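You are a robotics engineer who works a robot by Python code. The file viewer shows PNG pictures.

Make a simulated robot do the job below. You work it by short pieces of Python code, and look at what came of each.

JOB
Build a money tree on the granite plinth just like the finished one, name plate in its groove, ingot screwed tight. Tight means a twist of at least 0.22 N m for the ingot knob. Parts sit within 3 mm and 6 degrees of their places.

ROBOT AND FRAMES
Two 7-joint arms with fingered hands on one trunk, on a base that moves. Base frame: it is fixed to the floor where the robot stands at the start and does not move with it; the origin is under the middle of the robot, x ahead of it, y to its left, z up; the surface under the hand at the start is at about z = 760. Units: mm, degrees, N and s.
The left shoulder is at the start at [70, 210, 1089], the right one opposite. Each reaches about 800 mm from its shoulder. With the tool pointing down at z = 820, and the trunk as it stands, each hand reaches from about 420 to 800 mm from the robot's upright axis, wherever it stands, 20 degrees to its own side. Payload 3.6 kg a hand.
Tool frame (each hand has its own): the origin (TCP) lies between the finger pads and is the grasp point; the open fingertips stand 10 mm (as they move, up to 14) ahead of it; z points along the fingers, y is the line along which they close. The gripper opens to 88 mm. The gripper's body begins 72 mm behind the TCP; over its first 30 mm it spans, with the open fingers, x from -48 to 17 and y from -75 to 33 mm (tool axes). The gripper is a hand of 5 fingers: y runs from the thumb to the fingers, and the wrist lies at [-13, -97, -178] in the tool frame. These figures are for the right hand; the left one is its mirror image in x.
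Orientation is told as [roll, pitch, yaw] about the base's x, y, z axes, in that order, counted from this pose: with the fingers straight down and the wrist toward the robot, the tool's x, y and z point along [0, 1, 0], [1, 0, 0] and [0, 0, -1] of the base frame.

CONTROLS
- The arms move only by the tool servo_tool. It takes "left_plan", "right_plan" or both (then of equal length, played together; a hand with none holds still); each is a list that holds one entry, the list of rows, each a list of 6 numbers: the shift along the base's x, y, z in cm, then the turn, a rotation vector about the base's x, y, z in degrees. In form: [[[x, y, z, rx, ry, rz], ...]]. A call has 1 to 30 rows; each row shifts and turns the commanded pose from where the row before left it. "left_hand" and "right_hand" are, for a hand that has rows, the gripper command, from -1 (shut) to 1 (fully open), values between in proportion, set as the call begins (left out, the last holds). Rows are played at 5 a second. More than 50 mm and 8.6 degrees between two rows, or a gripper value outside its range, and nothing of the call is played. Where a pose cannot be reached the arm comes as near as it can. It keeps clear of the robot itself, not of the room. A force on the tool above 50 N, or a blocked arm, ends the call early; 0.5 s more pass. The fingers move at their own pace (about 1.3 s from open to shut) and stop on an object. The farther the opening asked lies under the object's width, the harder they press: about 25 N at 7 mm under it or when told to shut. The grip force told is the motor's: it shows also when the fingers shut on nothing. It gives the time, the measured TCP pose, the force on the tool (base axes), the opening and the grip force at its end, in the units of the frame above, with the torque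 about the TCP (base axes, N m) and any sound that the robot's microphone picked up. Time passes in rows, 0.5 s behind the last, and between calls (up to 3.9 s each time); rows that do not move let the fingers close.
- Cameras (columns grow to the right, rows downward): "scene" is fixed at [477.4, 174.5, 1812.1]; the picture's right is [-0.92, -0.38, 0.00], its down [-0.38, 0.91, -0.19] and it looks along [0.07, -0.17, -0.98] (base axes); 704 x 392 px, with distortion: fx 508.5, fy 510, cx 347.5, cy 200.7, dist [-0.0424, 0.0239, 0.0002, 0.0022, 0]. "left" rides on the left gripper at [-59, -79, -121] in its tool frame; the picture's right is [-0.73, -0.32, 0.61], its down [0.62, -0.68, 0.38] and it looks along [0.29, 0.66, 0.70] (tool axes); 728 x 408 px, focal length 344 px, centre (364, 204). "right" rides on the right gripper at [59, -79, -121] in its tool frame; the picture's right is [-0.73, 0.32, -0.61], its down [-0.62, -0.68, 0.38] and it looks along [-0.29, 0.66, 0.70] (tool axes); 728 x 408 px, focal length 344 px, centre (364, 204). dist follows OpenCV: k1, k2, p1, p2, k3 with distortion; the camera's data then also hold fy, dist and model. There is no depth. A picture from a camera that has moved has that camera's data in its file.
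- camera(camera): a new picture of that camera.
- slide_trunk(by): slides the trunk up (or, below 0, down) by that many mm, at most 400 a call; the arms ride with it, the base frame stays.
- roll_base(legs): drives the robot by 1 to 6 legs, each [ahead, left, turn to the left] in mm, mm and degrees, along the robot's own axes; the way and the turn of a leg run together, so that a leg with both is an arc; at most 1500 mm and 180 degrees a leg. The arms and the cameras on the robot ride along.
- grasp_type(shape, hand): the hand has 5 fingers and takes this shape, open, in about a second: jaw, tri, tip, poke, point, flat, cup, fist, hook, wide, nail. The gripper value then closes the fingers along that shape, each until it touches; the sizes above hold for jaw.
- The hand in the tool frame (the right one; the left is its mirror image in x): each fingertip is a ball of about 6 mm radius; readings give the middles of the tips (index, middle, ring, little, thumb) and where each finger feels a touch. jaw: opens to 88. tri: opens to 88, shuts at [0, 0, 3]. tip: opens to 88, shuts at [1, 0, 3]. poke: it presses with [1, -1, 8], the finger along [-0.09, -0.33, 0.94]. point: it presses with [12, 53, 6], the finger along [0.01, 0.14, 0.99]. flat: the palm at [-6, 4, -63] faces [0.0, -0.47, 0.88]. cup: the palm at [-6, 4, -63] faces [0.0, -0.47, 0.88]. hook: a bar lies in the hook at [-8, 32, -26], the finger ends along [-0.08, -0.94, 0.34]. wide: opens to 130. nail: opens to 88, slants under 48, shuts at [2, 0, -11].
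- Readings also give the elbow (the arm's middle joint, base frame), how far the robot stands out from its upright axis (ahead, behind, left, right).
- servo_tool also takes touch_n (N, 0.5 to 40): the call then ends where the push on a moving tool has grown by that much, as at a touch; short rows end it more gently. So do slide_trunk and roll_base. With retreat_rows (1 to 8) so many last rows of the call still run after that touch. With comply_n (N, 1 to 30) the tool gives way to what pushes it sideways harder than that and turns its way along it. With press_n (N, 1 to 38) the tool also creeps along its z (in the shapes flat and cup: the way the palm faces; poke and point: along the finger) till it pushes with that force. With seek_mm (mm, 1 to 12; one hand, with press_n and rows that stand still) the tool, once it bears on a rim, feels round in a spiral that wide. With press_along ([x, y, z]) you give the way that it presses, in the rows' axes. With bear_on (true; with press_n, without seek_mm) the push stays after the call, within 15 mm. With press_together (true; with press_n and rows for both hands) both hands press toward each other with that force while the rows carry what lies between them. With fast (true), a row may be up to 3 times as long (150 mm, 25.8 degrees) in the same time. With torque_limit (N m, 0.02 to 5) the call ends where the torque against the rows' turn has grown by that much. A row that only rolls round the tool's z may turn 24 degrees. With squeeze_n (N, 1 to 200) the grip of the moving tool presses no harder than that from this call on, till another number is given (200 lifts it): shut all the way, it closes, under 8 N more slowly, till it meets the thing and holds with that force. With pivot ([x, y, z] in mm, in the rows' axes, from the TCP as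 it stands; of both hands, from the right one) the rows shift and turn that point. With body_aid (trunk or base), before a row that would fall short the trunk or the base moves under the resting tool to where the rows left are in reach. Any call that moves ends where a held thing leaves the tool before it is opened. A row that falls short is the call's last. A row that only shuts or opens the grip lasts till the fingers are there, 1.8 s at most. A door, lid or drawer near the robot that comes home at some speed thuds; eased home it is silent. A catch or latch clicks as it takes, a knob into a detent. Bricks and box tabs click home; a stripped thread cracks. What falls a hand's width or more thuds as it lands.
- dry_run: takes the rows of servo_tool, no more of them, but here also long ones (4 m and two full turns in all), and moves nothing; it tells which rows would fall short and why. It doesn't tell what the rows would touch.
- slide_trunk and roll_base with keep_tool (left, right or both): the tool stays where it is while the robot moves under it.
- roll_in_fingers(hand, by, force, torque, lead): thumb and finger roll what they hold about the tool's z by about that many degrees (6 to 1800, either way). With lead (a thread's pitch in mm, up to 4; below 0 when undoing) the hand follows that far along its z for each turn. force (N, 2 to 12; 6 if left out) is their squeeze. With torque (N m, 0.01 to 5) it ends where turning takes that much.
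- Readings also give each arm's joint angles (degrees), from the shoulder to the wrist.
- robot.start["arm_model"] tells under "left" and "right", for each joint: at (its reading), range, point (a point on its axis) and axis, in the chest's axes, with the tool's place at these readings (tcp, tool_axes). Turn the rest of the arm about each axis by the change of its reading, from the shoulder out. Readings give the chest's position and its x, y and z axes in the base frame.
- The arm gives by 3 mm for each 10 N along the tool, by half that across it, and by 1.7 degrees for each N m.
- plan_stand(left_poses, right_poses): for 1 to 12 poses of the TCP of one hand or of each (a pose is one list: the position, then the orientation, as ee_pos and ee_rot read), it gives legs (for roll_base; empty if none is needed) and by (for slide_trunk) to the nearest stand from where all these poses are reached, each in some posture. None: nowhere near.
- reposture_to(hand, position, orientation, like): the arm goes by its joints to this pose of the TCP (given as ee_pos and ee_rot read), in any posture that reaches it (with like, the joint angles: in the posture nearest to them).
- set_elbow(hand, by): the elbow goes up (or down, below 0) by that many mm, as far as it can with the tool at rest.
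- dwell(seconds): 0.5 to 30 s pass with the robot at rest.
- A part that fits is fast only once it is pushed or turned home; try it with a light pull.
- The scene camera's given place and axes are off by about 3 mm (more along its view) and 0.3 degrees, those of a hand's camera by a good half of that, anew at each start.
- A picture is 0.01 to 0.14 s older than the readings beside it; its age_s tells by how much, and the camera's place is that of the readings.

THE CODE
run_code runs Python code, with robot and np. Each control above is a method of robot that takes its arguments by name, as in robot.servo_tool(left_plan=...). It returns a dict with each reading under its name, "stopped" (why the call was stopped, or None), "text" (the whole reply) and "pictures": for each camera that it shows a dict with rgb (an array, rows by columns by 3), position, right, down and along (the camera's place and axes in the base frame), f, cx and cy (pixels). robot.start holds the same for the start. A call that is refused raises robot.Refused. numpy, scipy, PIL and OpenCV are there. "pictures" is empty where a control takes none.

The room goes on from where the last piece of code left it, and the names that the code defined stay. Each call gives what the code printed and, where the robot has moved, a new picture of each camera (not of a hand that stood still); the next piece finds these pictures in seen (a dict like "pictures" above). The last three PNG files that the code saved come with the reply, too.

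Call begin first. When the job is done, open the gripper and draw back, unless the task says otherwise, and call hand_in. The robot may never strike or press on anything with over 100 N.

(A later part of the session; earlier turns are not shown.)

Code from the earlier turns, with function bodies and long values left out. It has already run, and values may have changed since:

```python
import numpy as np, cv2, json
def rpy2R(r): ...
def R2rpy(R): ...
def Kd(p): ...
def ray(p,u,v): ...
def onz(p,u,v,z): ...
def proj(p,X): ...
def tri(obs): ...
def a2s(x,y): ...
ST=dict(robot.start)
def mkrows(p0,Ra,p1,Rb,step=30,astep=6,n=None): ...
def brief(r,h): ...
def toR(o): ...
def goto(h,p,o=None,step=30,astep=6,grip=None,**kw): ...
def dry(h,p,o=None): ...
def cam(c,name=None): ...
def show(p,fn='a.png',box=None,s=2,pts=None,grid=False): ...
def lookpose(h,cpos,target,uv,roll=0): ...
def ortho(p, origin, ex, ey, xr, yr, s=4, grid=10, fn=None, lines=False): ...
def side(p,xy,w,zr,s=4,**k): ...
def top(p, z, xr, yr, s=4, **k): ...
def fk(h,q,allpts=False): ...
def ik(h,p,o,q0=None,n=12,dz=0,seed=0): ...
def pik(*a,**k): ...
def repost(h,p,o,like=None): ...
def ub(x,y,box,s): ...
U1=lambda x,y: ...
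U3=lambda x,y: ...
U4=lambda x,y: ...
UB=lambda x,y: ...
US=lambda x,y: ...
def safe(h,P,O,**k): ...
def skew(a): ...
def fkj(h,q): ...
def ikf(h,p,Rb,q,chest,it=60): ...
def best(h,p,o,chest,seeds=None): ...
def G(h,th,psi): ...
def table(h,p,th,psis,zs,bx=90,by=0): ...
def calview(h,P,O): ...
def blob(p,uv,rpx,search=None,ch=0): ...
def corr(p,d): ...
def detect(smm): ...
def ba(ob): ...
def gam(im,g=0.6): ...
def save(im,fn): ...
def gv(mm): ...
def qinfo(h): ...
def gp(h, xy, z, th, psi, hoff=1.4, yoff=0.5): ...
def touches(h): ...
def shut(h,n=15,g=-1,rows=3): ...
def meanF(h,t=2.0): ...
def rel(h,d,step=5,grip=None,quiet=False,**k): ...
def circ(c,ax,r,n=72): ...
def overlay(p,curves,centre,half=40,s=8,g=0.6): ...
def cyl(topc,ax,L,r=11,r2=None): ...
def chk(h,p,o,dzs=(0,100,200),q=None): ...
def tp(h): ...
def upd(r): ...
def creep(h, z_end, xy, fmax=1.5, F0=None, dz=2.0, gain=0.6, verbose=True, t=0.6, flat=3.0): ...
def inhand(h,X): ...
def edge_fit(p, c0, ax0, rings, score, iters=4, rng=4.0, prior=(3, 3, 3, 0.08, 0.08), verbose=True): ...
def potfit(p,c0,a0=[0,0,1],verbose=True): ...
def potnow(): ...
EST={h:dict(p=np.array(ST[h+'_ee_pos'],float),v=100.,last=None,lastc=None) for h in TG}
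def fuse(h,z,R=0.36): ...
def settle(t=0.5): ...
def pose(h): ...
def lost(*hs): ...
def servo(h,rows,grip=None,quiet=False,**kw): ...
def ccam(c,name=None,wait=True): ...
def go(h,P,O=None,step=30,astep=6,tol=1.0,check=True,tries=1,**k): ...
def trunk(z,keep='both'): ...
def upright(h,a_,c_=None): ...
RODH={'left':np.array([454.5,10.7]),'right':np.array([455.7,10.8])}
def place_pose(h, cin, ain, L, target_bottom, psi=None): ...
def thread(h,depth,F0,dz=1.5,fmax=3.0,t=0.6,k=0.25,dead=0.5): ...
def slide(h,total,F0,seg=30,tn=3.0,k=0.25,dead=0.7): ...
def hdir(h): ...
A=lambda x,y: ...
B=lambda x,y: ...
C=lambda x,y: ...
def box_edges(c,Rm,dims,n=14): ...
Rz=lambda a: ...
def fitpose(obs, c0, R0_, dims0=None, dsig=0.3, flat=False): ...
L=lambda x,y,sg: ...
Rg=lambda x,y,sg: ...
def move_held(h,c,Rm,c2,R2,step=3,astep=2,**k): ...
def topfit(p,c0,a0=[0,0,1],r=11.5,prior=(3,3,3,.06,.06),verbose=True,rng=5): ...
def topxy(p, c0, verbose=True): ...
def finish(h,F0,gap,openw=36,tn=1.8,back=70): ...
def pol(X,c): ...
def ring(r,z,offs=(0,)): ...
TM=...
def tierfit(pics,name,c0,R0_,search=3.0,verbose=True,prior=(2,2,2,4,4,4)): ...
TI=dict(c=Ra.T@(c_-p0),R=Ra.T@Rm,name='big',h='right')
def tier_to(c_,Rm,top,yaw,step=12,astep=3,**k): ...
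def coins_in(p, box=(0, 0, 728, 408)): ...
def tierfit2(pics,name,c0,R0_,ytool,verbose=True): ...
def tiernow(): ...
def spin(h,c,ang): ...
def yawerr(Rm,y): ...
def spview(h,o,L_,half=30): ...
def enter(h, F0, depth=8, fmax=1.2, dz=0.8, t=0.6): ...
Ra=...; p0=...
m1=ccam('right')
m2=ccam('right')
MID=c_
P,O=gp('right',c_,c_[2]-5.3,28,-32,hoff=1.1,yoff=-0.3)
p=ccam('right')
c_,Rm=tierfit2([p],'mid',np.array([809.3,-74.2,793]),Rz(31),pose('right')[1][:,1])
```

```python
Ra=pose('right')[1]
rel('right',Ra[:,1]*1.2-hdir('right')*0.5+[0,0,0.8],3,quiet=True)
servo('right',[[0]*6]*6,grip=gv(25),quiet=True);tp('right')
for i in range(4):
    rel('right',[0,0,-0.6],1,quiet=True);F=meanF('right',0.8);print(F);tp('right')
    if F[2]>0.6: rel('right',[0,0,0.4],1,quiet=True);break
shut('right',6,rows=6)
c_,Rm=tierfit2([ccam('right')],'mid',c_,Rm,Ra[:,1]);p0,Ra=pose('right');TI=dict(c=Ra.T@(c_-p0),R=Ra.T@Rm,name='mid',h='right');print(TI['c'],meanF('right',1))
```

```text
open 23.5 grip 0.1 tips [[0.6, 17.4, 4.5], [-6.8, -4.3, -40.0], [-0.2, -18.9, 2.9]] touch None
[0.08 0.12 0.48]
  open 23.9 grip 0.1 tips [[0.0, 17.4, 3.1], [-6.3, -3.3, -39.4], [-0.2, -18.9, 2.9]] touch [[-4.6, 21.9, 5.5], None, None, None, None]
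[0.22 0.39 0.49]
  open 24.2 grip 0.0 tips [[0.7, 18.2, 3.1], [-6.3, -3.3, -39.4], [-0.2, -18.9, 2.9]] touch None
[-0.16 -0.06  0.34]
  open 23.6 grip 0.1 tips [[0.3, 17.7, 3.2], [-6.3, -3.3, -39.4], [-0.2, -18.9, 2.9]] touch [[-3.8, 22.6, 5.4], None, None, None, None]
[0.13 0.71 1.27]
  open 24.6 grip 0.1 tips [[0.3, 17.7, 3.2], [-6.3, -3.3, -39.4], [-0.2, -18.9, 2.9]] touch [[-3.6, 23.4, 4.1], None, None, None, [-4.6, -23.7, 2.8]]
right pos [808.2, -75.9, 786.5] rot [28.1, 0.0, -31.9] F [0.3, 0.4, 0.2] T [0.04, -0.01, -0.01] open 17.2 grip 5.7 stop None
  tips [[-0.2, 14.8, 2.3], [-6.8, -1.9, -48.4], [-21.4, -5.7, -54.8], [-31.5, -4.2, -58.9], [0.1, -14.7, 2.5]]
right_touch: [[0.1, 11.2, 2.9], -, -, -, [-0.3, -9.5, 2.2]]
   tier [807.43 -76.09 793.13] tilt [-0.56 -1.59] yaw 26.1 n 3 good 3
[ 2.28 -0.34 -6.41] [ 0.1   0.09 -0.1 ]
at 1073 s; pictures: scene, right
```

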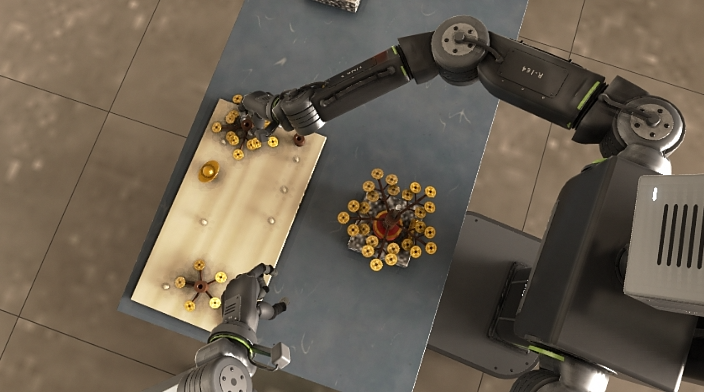

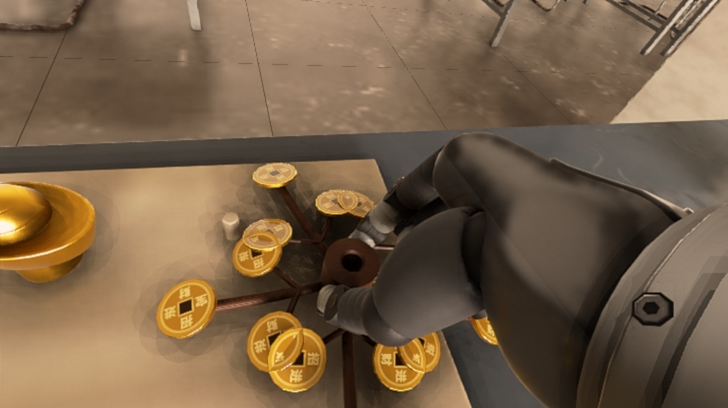

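```python
def hubhand(h,up):
    # hub hole in the tool frame, for a known height of the top over the TCP
    p=ccam(h);p0,Ra=pose(h);X=p0+hdir(h)*0.5+[0,0,up-0.8];uv=blob(p,proj(p,X),8,9);X=onz(p,*uv,X[2]);d=X-p0
    print('   hub h %.1f y %.1f'%(d@hdir(h),d@Ra[:,1]),uv);return d@hdir(h),d@Ra[:,1]
servo('right',[[0]*6]*6,grip=gv(25),quiet=True)
hh,yy=hubhand('right',6.5);Ra=pose('right')[1]
rel('right',hdir('right')*(hh-1.1)+Ra[:,1]*(yy+0.0)+[0,0,0.7],1,quiet=True);print(meanF('right',1));tp('right')
hh,yy=hubhand('right',5.8)
shut('right',6,rows=6);hh,yy=hubhand('right',5.8)
```

```text
hub h -0.7 y -0.6 [350.79 263.11]
[0.26 0.39 0.1 ]
  open 25.7 grip 0.2 tips [[0.3, 17.8, 2.6], [-7.3, -3.1, -39.7], [0.0, -19.5, 3.0]] touch [None, None, None, None, [-4.8, -25.6, 3.8]]
   hub h -0.2 y 0.2 [350.09 262.18]
right pos [806.6, -75.9, 786.1] rot [28.1, 0.0, -31.9] F [0.1, -0.1, 0.2] T [0.0, 0.02, -0.03] open 17.0 grip 2.9 stop None
  tips [[-0.2, 14.0, 3.3], [-7.2, -3.1, -44.7], [-21.4, -4.6, -50.9], [-30.4, -5.8, -55.5], [-0.2, -15.4, 2.8]]
right_touch: [[0.2, 10.8, 4.4], -, -, -, [0.7, -10.7, 2.4]]
   hub h -0.5 y -1.0 [349.71 264.57]
at 1081 s; pictures: scene
```

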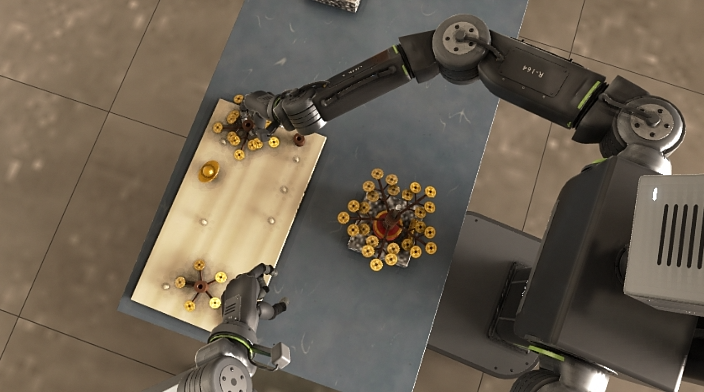

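```python
servo('right',[[0]*6]*6,grip=gv(27),quiet=True);rel('right',[0,0,14],2,quiet=True);settle()
p=ccam('right');s=ccam('scene',wait=False)
c_,Rm=tierfit([p,s],'mid',[808.5,-75.5,793.2],Rz(25),prior=(2,2,.5,2,2,4));print(inhand('right',c_),EST['right']['p'])
show(p,'a.png',(150,150,500,408),4,pts=proj(p,c_+(Rm@np.vstack([TM['mid'],[0,0,-.8]]).T).T));
```

```text
tier [805.55 -76.4  793.69] tilt [-0.06  0.27] yaw 24.5 n 8 good 6
[-4.2  -1.26  6.4 ] [806.99 -76.48 801.31]
at 1086 s; pictures: scene, right, a.png
```

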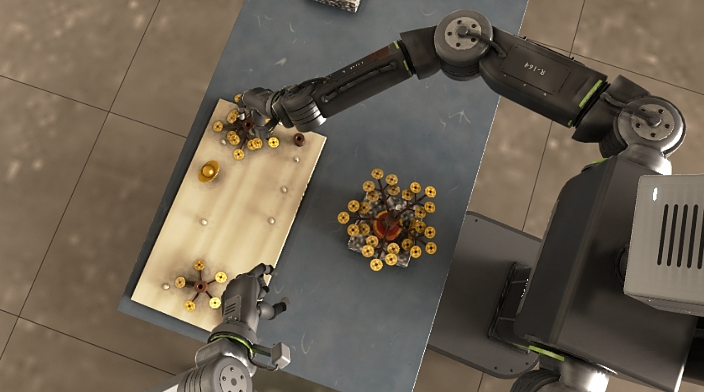

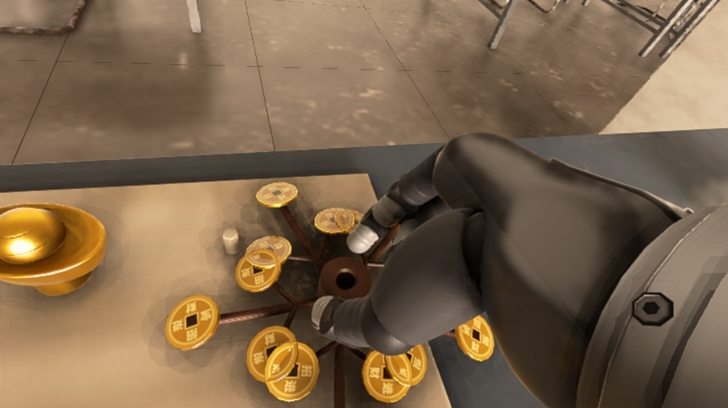

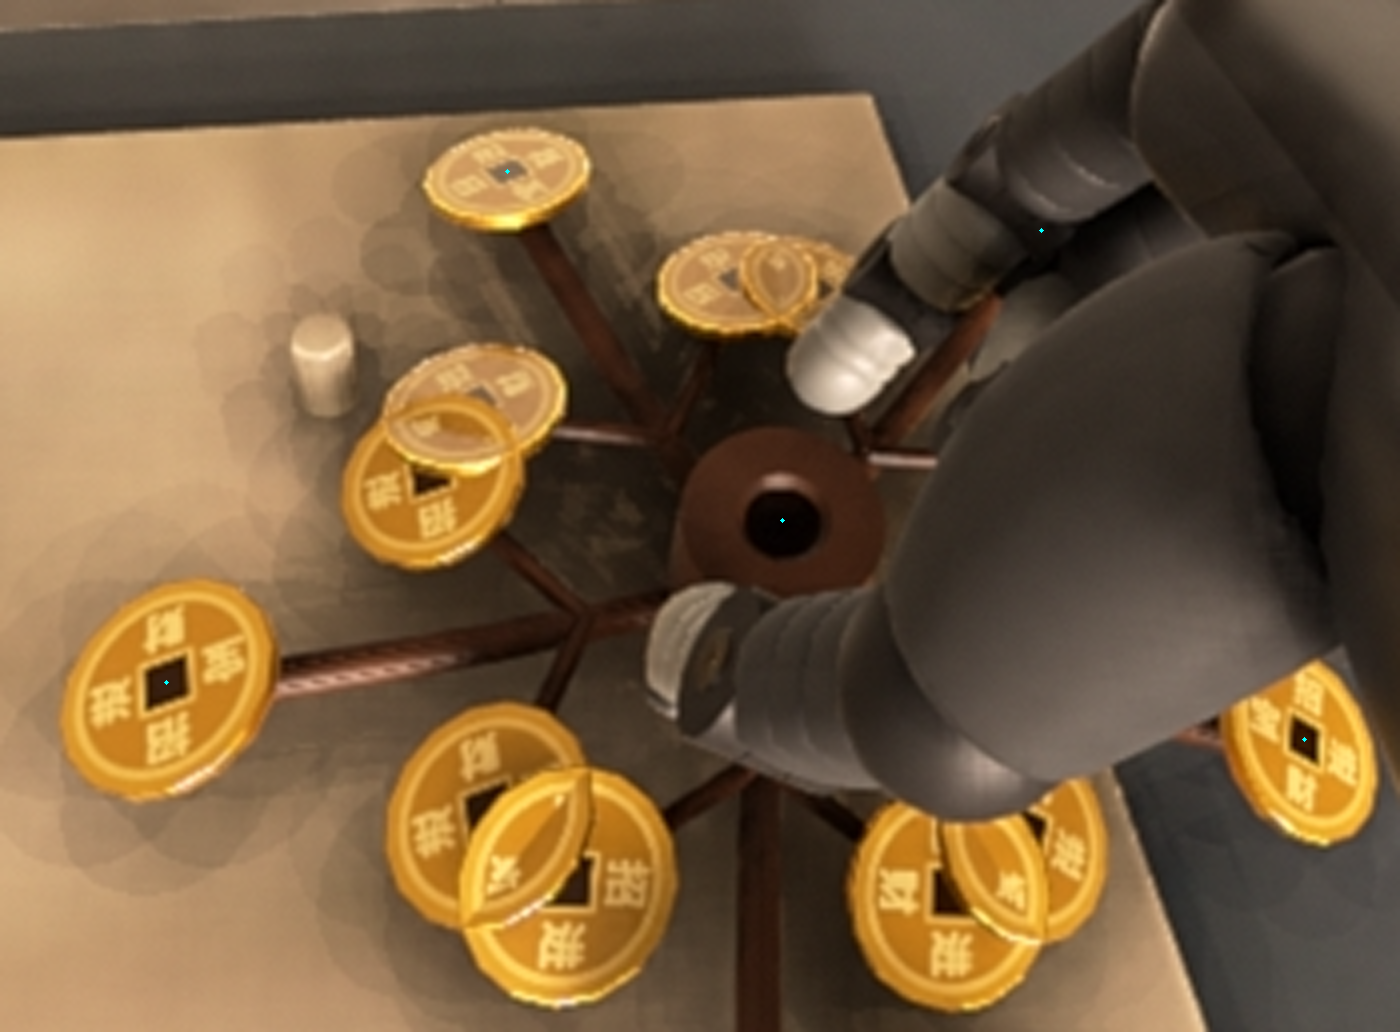

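```python
P,O=gp('right',c_,793.4-4.4,28,-41,hoff=1.2,yoff=-0.3)
go('right',P+[0,0,11],O,step=3,grip=gv(26),astep=3)
hh,yy=hubhand('right',793.4-pose('right')[0][2]);Ra=pose('right')[1]
rel('right',hdir('right')*(hh-1.2)+Ra[:,1]*(yy+0.3),2,quiet=True)
rel('right',[0,0,P[2]-pose('right')[0][2]],1.5,quiet=True);print(meanF('right',1),EST['right']['p']);tp('right')
hh,yy=hubhand('right',4.4)
```

```text
right est [805.3 -77.4 800.1] rot [27.9, 0.1, -40.8] F [0.04, 0.44, 0.07] open 26.3 grip 0.2
   hub h 0.6 y -0.8 [343.33 276.85]
[ 0.7  -0.62  2.75] [804.7  -77.68 788.97]
  open 26.4 grip 0.1 tips [[0.5, 19.1, 3.2], [-7.3, -2.6, -40.4], [-0.1, -19.6, 2.9]] touch [[-4.2, 20.7, 9.7], None, None, None, [-4.1, -26.6, 2.5]]
   hub h 1.2 y 2.2 [348.18 258.91]
at 1092 s; pictures: scene, right
```

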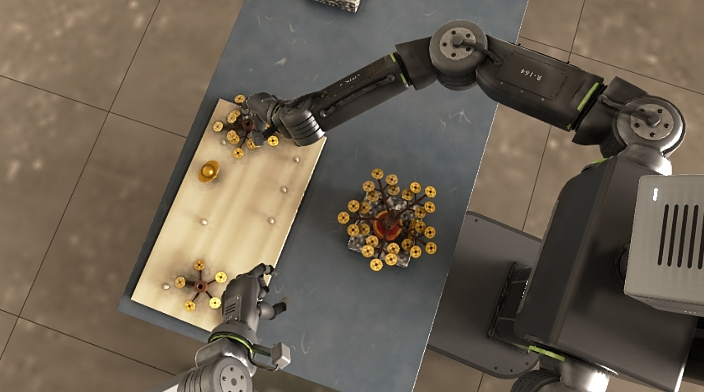

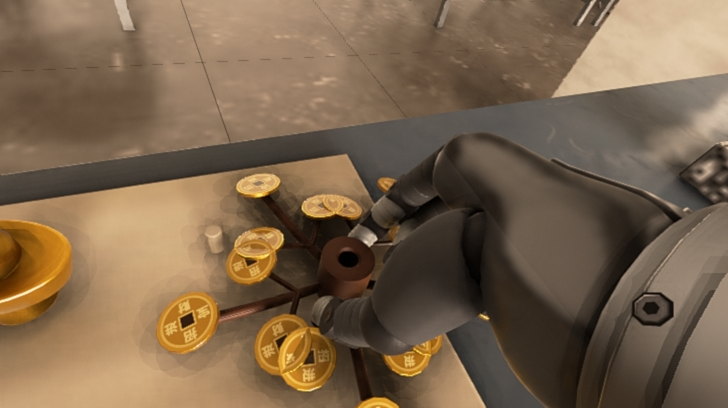

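```python
rel('right',[0,0,11],2,quiet=True);settle()
p=ccam('right');s=ccam('scene',wait=False)
c_,Rm=tierfit([p,s],'mid',[805.5,-76.4,793.4],Rz(24.5),prior=(2,2,.3,1,1,4));yw=np.degrees(np.arctan2(Rm[1,0],Rm[0,0]))
P,O=gp('right',c_,793.4-4.6,28,yw-72+17,hoff=1.2,yoff=-0.3);print(O)
go('right',P+[0,0,9],O,step=3,astep=3,grip=gv(25));tp('right')
hh,yy=hubhand('right',793.4-pose('right')[0][2]);Ra=pose('right')[1]
rel('right',hdir('right')*(hh-1.3)+Ra[:,1]*(yy+0.6),2,quiet=True)
for i in range(6):
    rel('right',[0,0,-1.5],1.5,quiet=True);F=meanF('right',0.8);print(F,EST['right']['p'],ST.get('right_touch'));hh,yy=hubhand('right',793.4-pose('right')[0][2])
    if ST.get('right_touch'): break
```

```text
tier [805.2  -76.77 793.33] tilt [-0.44 -0.34] yaw 23.7 n 8 good 5
[28, 0, np.float64(-31.261291987301135)]
right est [804.4 -78.3 797.6] rot [27.9, 0.0, -31.1] F [0.11, -0.09, 0.01] open 23.8 grip 0.0
  open 23.8 grip 0.0 tips [[0.1, 18.9, 3.4], [-6.8, -2.6, -39.2], [0.0, -19.4, 2.8]] touch None
   hub h 1.1 y -0.9 [342.85 274.03]
[-0.08  0.23 -0.01] [804.16 -77.97 796.05] None
   hub h 1.3 y -0.1 [343.63 270.78]
[ 0.06 -0.16 -0.07] [804.11 -77.74 794.75] None
   hub h 0.9 y -0.4 [344.81 270.2 ]
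[-0.03  0.06 -0.22] [804.23 -77.49 793.07] None
   hub h 1.0 y -1.1 [344.53 269.61]
[-0.14  0.11  0.01] [804.44 -77.55 791.54] None
   hub h 0.9 y -0.4 [345.99 266.71]
[-0.09  0.22  0.13] [804.52 -77.42 790.14] None
   hub h 0.9 y -0.6 [346.18 265.4 ]
[0.39 0.02 0.37] [804.57 -77.43 788.66] [None, None, None, None, [-5.2, -22.9, 5.8]]
   hub h 1.0 y -0.2 [346.88 262.98]
at 1109 s; pictures: scene, right
```

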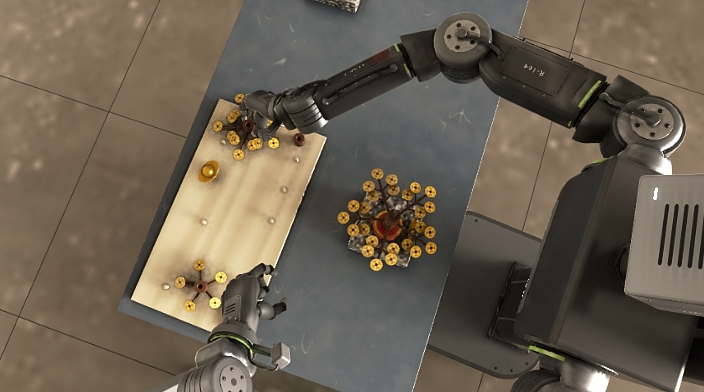

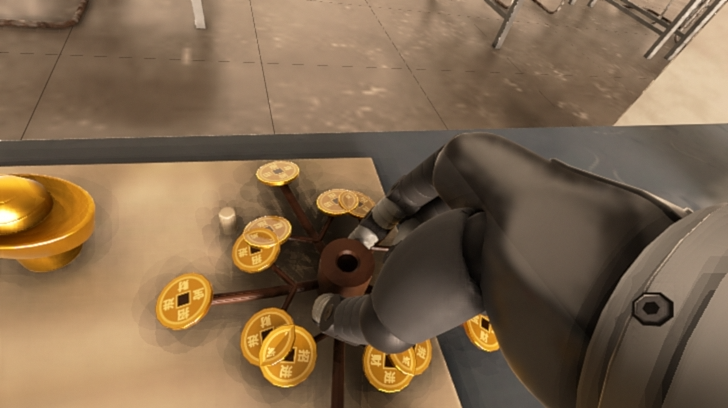

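```python
print(pose('right'),pose('left'))
print(TI)
```

```text
(array([804.58, -77.41, 788.61]), array([[ 0.46,  0.86,  0.24],
       [ 0.76, -0.52,  0.4 ],
       [ 0.47,  0.  , -0.88]])) (array([ 580.57,  197.5 , 1020.7 ]), array([[ 0.61,  0.71, -0.36],
       [ 0.62, -0.7 , -0.35],
       [-0.5 , -0.  , -0.87]]))
{'c': array([ 2.28, -0.34, -6.41]), 'R': array([[ 0.76,  0.48,  0.45],
       [ 0.53, -0.85,  0.01],
       [ 0.38,  0.23, -0.9 ]]), 'name': 'mid', 'h': 'right'}
at 1109 s; pictures: none, as the robot has not moved
```

```python
print(ST['right_joint angles'],ST['chest position'])
for psi in (3.4,40,60,75.4):
    for z in (1040,965):
        P,O=gp('right',RODH['right'],z,28,psi,1.0,-0.2)
        chk('right',P,O,dzs=(210-(1040-z),260-(1040-z),310-(1040-z)))
```

```text
[76.3, 18.4, -95.3, 61.9, 40.9, -48.0, 106.8] [92.8, -6.1, 1090.3]
right
     [ 456.26    9.51 1040.  ]
     [28.   0.   3.4]
     dz210: m5 [ 66  38 -94 139  21 -75 113] ez1194
     dz260: m8 [ 43  38 -81 134  12 -73  99] ez1164
     dz310: m14 [ 23  34 -68 127   5 -67  85] ez1159
right
     [456.26   9.51 965.  ]
     [28.   0.   3.4]
     dz135: m5 [ 66  38 -94 139  21 -75 113] ez1119
     dz185: m8 [ 43  38 -81 134  12 -73  99] ez1089
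     dz235: m14 [ 23  34 -68 127   5 -67  85] ez1084
right
     [ 456.8     9.86 1040.  ]
     [28  0 40]
     dz210: m17 [ 60  44 -81 127  58 -49  54] ez1186
     dz260: m21 [ 50  43 -78 123  53 -47  48] ez1198
     dz310: m27 [ 42  41 -76 117  50 -43  42] ez1218
right
     [456.8    9.86 965.  ]
     [28  0 40]
     dz135: m17 [ 60  44 -81 127  58 -49  54] ez1111
     dz185: m21 [ 50  43 -78 123  53 -47  48] ez1123
     dz235: m27 [ 42  41 -76 117  50 -43  42] ez1143
right
     [ 456.97   10.17 1040.  ]
     [28  0 60]
     dz210: m27 [ 63  41 -80 117  85 -49  18] ez1192
     dz260: m31 [ 55  39 -79 113  81 -48  13] ez1209
     dz310: m7 [  96   22 -140  107   24    4   94] ez1408
right
     [456.97  10.17 965.  ]
     [28  0 60]
     dz135: m27 [ 63  41 -80 117  85 -49  18] ez1117
     dz185: m31 [ 55  39 -79 113  81 -48  13] ez1134
     dz235: m7 [  96   22 -140  107   24    4   94] ez1333
right
     [ 457.02   10.44 1040.  ]
     [28.   0.  75.4]
     dz210: m26 [ 66  36 -82 109 101 -55  -4] ez1199
     dz260: m27 [ 59  35 -81 104  97 -54  -9] ez1218
     dz310: m16 [  90   23 -131   99  -28   22  133] ez1383
right
     [457.02  10.44 965.  ]
     [28.   0.  75.4]
     dz135: m26 [ 66  36 -82 109 101 -55  -4] ez1124
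     dz185: m27 [ 59  35 -81 104  97 -54  -9] ez1143
     dz235: m16 [  90   23 -131   99  -28   22  133] ez1308
at 1109 s; pictures: none, as the robot has not moved
```

```python
shut('right',6,rows=6)
hubhand('right',4.7)
p=ccam('right');s=ccam('scene',wait=False);p0,Ra=pose('right')
c_,Rm=tierfit([p,s],'mid',[805.2,-76.8,793.4],Rz(23.7),3.0,prior=(1.5,1.5,.5,1,1,4))
TI=dict(c=Ra.T@(c_-p0),R=Ra.T@Rm,name='mid',h='right');print(TI['c'])
show(p,'a.png',(250,100,560,330),3,[c_+Rm@m for m in TM['mid']])
```

```text
right pos [804.6, -76.8, 787.9] rot [27.9, 0.0, -31.1] F [0.1, 0.3, -1.4] T [-0.03, -0.02, 0.0] open 15.8 grip 5.9 stop None
  tips [[0.2, 12.8, 3.0], [-7.4, -1.9, -48.4], [-21.0, -5.4, -53.7], [-30.8, -4.6, -59.2], [-0.3, -16.2, 2.9]]
right_touch: [[-0.4, 10.0, 3.5], -, -, -, [0.4, -10.9, 1.6]]
   hub h 1.2 y -1.5 [345.49 265.25]
   tier [803.87 -75.52 793.32] tilt [-0.49 -0.32] yaw 25.4 n 8 good 8
[ 3.33 -1.54 -3.78]
Traceback (most recent call last):
  File "code117", line 6, in <module>
    show(p,'a.png',(250,100,560,330),3,[c_+Rm@m for m in TM['mid']])
    ~~~~^^^^^^^^^^^^^^^^^^^^^^^^^^^^^^^^^^^^^^^^^^^^^^^^^^^^^^^^^^^^
  File "code3", line 40, in show
    for u,v in np.atleast_2d(pts):
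        ^^^
ValueError: too many values to unpack (expected 2)
at 1113 s; pictures: scene, right
```

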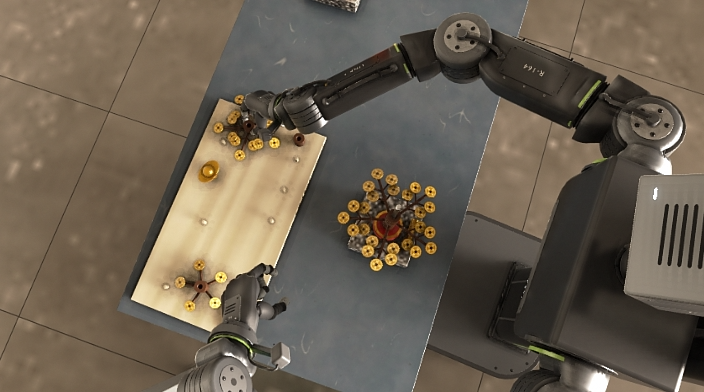

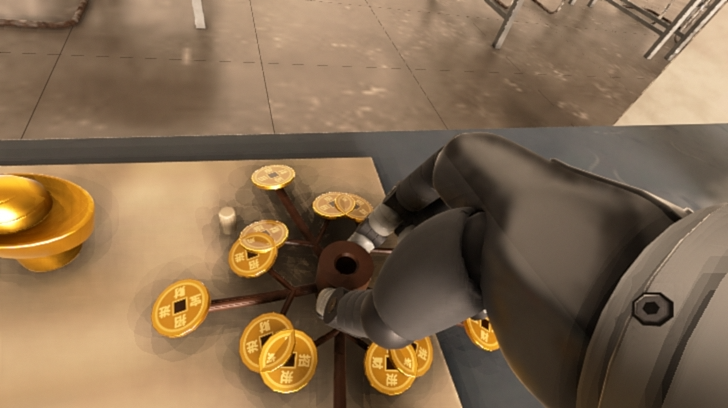

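```python
r=rel('right',[0,0,12],2,quiet=True);r=rel('right',[0,0,18],5,quiet=True);print(meanF('right',0.6),ST['right_opening'])
p=ccam('right');s=ccam('scene',wait=False);p0,Ra=pose('right')
c_,Rm=tierfit([p,s],'mid',p0+Ra@TI['c'],Ra@TI['R'],3.0,prior=(1.5,1.5,1.5,4,4,4))
TI=dict(c=Ra.T@(c_-p0),R=Ra.T@Rm,name='mid',h='right');print(TI['c'])
show(p,'a.png',(130,130,530,400),3,[proj(p,c_+Rm@m) for m in TM['mid']])
```

```text
[ 0.06 -0.03 -0.69] 15.8
   tier [804.3  -75.63 824.65] tilt [-0.1   0.98] yaw 25.1 n 9 good 3
[ 3.84 -1.79 -4.46]
at 1117 s; pictures: scene, right, a.png
```

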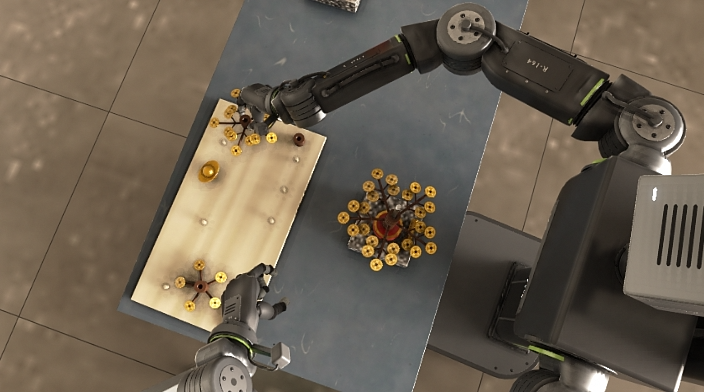

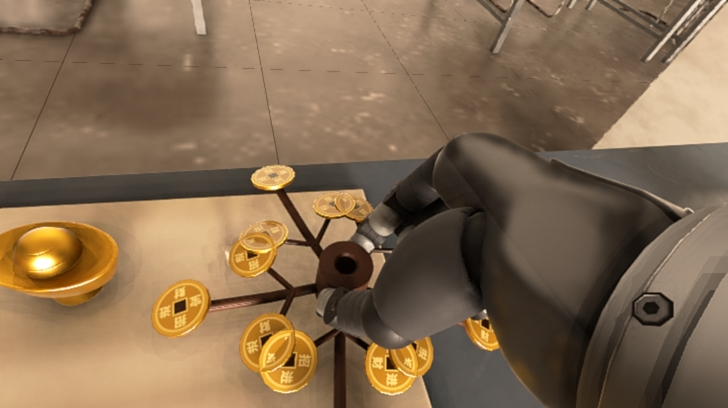

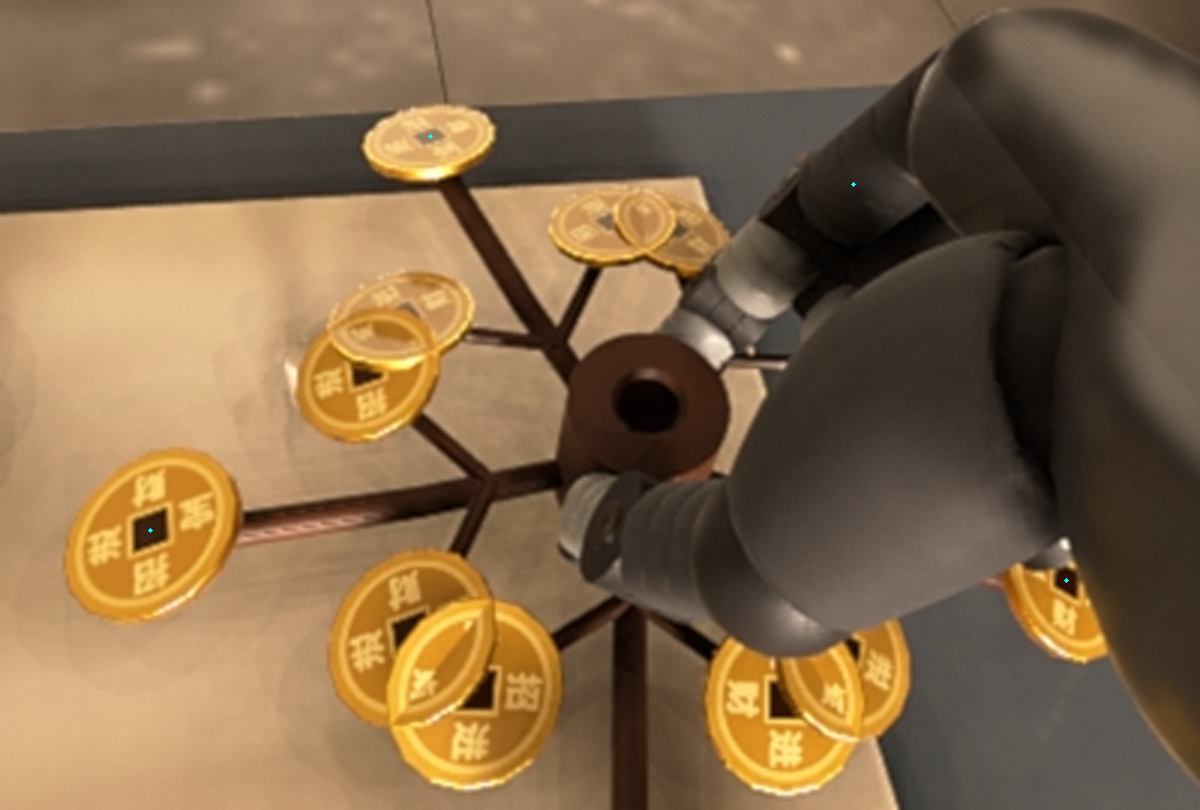

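```python
TI['c']=np.array([3.33,-1.54,-3.9])
rel('right',[0,0,55],15,quiet=True)
trunk(1310,None)
print(pose('right')[0],pose('left')[0])
go('left',[585,170,1090],[-20,-36,-72],step=35,astep=7)
c_,Rm=tiernow()
p0,Ra=pose('right');D=Rz(58.2+72)@Rm.T;Pt=np.array([*RODH['right'],1085])+D@(p0-c_);print(Pt,R2rpy(D@Ra))
print(robot.dry_run(right_plan=[mkrows(p0,Ra,Pt,D@Ra,40,8)])['text'])
```

```text
trunk [94.4, -6.2, 1311.9] None
[ 805.2  -76.6 1094.9] [ 580.5  199.7 1240.5]
left est [ 584.2  169.7 1090.3] rot [-20.1, -36.1, -71.6] F [-0.11, -0.05, -0.07] open 34.4 grip 0.1
   tier [ 805.1   -74.67 1099.67] tilt [-0.31  0.07] yaw 25.4 n 3 good 3
     t 1125.3 in hand [ 3.4  -1.61 -3.71] open 15.8
[ 457.67   11.66 1080.12] [27.8   0.3  73.65]
every row is in reach
right fingertips at the last pose, as now bent (base frame): [[458.0, 24.0, 1078.0], [484.0, 1.0, 1121.0], [497.0, -6.0, 1119.0], [508.0, -9.0, 1119.0], [450.0, -4.0, 1079.0]]
at 1125 s; pictures: scene, right, left
```

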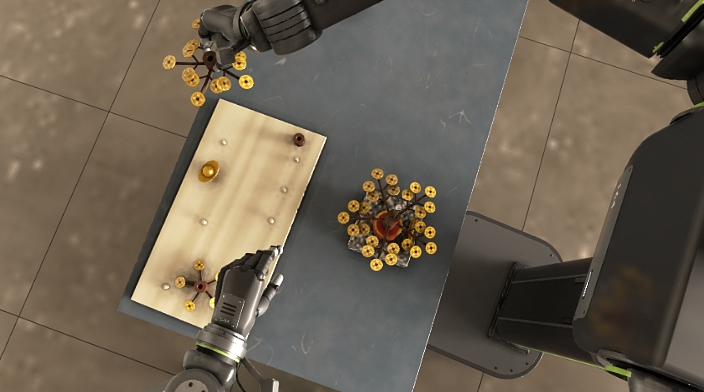

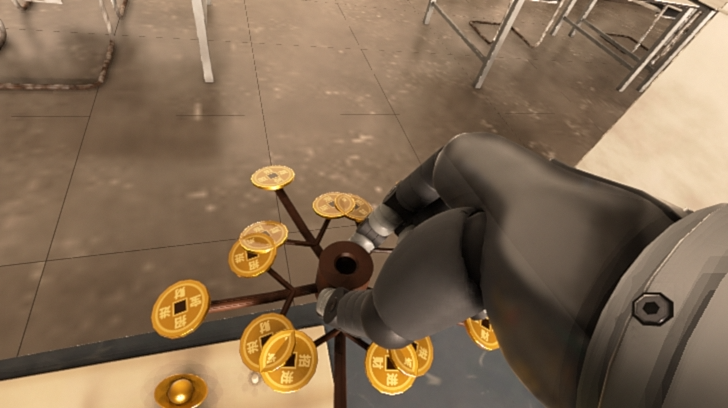

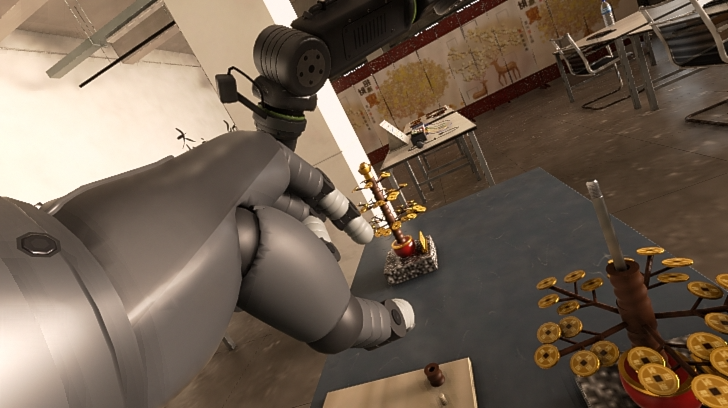

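```python
go('right',Pt,D@Ra,step=16,astep=5)
def tier3(other='left',sc=True):
    h=TI['h'];p=ccam(h);l=ccam(other,wait=False);s=ccam('scene',wait=False);p0,Ra=pose(h)
    c_,Rm=tierfit2([p],TI['name'],p0+Ra@TI['c'],Ra@TI['R'],Ra[:,1]);
    print('  with scene:',end='');c2,R2=tierfit([p,s],TI['name'],c_,Rm,3.0,prior=(1.5,1.5,1.5,4,4,4))
    print('  all:',end='');c3,R3=tierfit([p,s,l],TI['name'],c_,Rm,3.0,prior=(1.5,1.5,1.5,4,4,4))
    TI['c']=Ra.T@(c_-p0);TI['R']=Ra.T@Rm
    return c_,Rm,p,l,s
c_,Rm,p,l,s=tier3()
print(ST['right_joint angles'])
```

```text
right est [ 457.2   11.8 1080.4] rot [27.8, 0.3, 73.6] F [-0.29, 0.04, -0.66] open 15.8 grip 6.3
   tier [ 454.69   11.02 1085.57] tilt [-1.96  0.17] yaw 58.6 n 3 good 3
  with scene:   tier [ 454.73   11.01 1085.63] tilt [-1.83  0.28] yaw 58.7 n 8 good 6
  all:   tier [ 454.67   11.02 1085.72] tilt [-1.99  0.2 ] yaw 58.7 n 10 good 6
[80.7, 37.5, -92.6, 112.5, 108.2, -48.0, -0.5]
at 1132 s; pictures: scene, right
```

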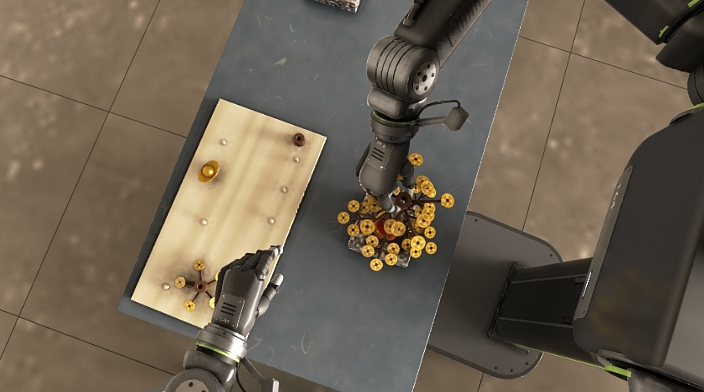

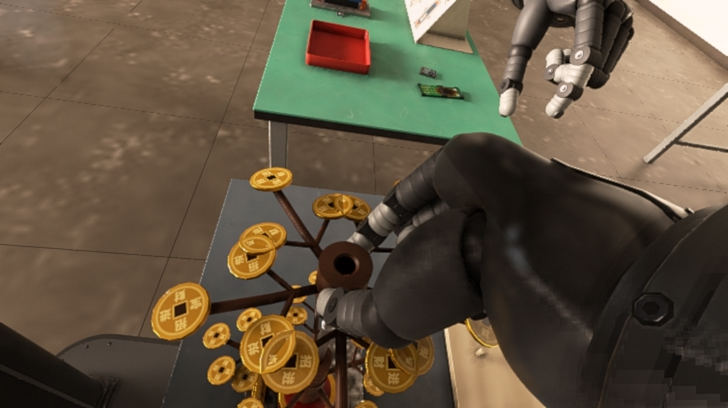

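```python
tier_to(c_,Rm,[*RODH['right'],1056.0],58.2,step=8)
c_,Rm,p,l,s=tier3()
a=side(l,RODH['left'],30,(1005,1075),10,grid=5);b=side(p,RODH['right'],30,(1005,1075),10,grid=5)
save(np.hstack([gam(a),gam(b)]),'a.png')
show(l,'b.png',(450,40,728,260),4)
```

```text
tier [ 455.52   10.62 1056.17] tilt [ 0.36 -0.3 ] yaw 58.0 n 3 good 3
  with scene:   tier [ 455.94   10.6  1056.3 ] tilt [1.2  0.19] yaw 58.4 n 8 good 6
  all:   tier [ 455.92   10.6  1056.4 ] tilt [1.12 0.26] yaw 58.4 n 12 good 7
at 1134 s; pictures: scene, right, a.png, b.png
```

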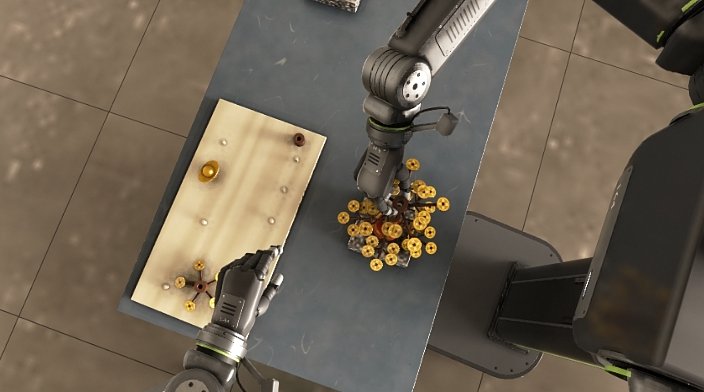

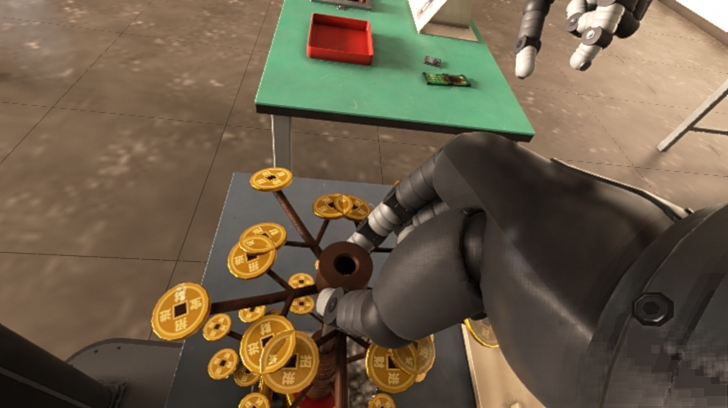

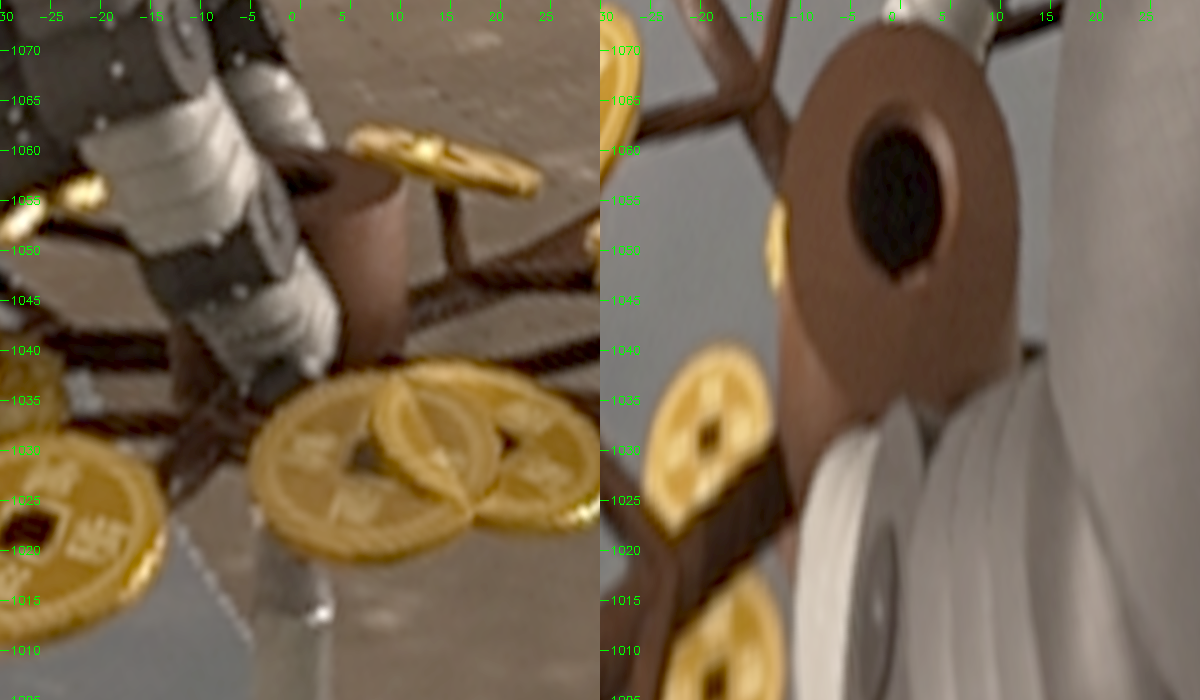

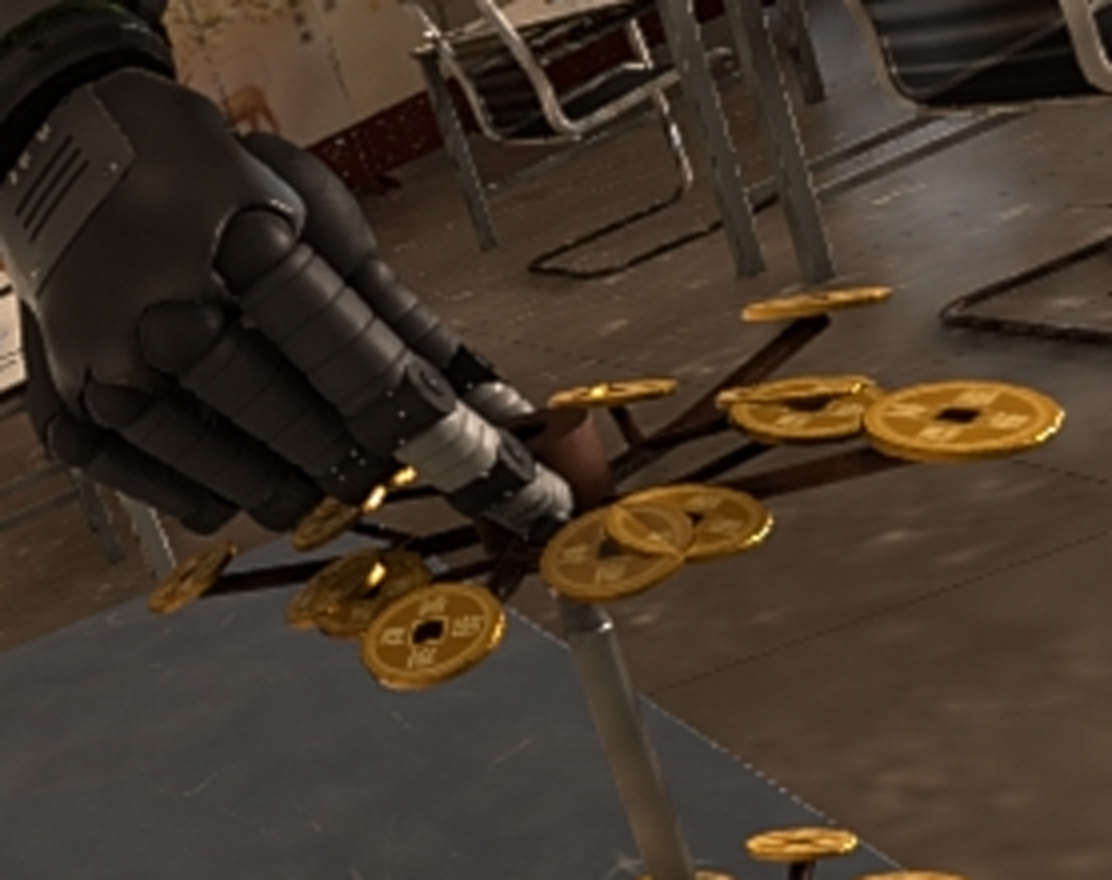

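```python
F0=meanF('right',1.0);print(F0)
rel('right',[-0.2,0.2,-1.5],5,quiet=True)
ok=enter('right',F0,depth=7);print(ok)
c_,Rm=tiernow()
```

```text
[ 0.06 -0.12 -0.54]
    [ 457.4   11.7 1049. ] [-0.4  0.3 -0.6]
    [ 457.7   11.8 1047.9] [-0.1  0.6 -0.1]
    [ 457.9   11.7 1046.9] [ 0.4  0.6 -0. ]
    [ 457.9   11.7 1046.1] [-0.2  0.2 -0.1]
    [ 458.    11.7 1045.4] [ 0.3  0.5 -0.2]
    [ 457.9   11.6 1044.3] [ 0.1  0.2 -0.2]
    [ 458.1   11.6 1043.5] [-0.5  0.3 -0.3]
    [ 458.1   11.8 1042.6] [ 0.   0.2 -0.3]
    [ 458.1   11.7 1041.7] [ 0.1  0.4 -0.4]
True
   tier [ 455.88   11.34 1046.3 ] tilt [0.52 0.74] yaw 59.3 n 3 good 3
     t 1146.4 in hand [ 3.95 -1.17 -3.01] open 12.3
at 1146 s; pictures: scene, right
```

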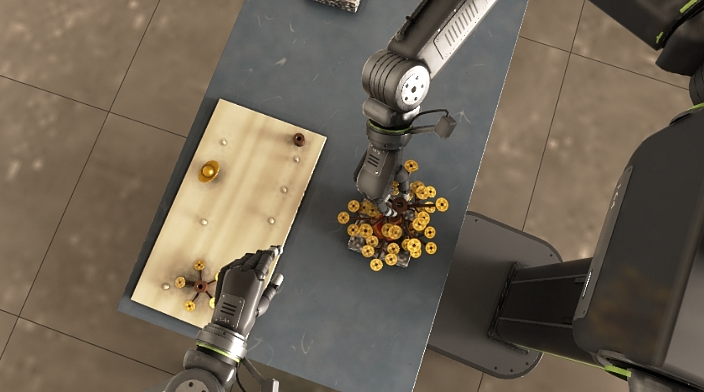

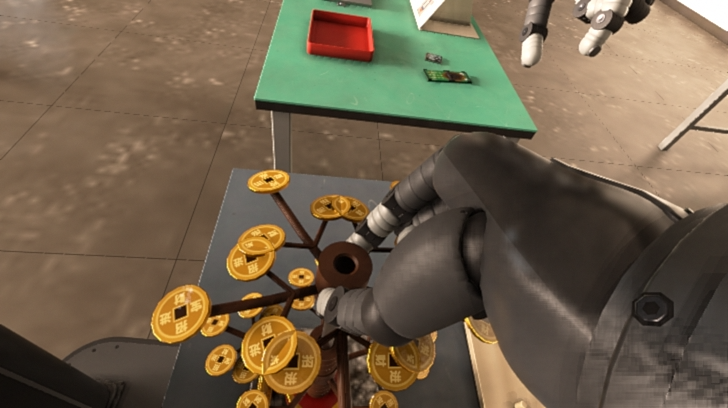

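```python
ok=thread('right',21,F0,dz=3,t=0.5);print(ok,ST['right_opening'],ST['right_finger_force']);touches('right');print(ST['right_fingertips'])
c_,Rm=tiernow()
```

```text
[ 458.2   11.6 1038.8] [-0.1  0.1 -0.4]
    [ 458.3   11.6 1035.7] [-0.   0.5  0. ]
    [ 458.3   11.6 1032.8] [-0.2 -0.2  0.9]
    [ 458.1   11.5 1029.9] [-0.3  0.5  0.1]
    [ 458.    11.4 1027. ] [0.3 0.  0.1]
    [ 457.9   11.6 1024.2] [-0.1  0.3  0.2]
    [ 458.    11.4 1021.3] [ 0.   0.1 -0. ]
True 12.4 6.5
right_touch: [[0.2, 9.7, 4.2], -, -, -, [0.4, -11.4, 3.7]]
[[-0.3, 13.8, 4.0], [-7.4, -1.9, -48.4], [-20.0, -4.5, -54.8], [-30.0, -4.2, -60.6], [0.4, -15.1, 3.0]]
   tier [ 455.85   11.18 1026.08] tilt [1.04 0.73] yaw 58.9 n 2 good 2
     t 1154.7 in hand [ 4.08 -1.   -3.01] open 12.4
at 1155 s; pictures: scene, right
```

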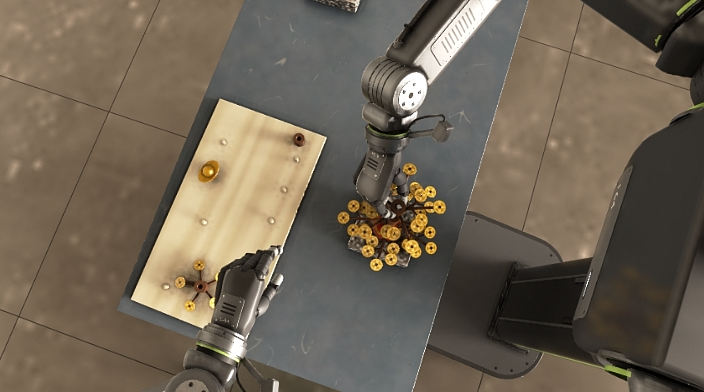

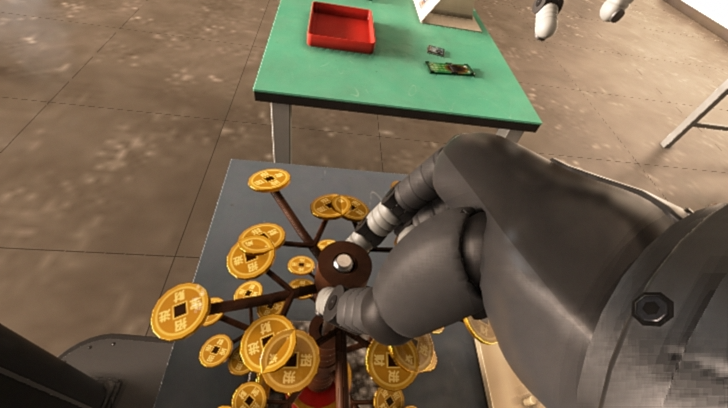

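```python
ok=slide('right',51,F0,seg=26);print(ok)
c_,Rm,p,l,s=tier3()
print(yawerr(Rm,58.2))
```

```text
[458.1  11.8 994.8] [-0.2  0.2  0.1] 12.2 None
    [458.1  11.1 970. ] [ 0.1  0.3 -0.2] 12.2 None
True
   tier [455.98  11.23 974.84] tilt [0.65 1.12] yaw 59.1 n 2 good 2
  with scene:   tier [455.67  11.41 974.97] tilt [-0.09  0.98] yaw 59.0 n 6 good 6
  all:   tier [454.93  12.01 974.85] tilt [-1.16  0.64] yaw 59.1 n 10 good 4
-0.8849295428139925
at 1161 s; pictures: scene, right, left
```

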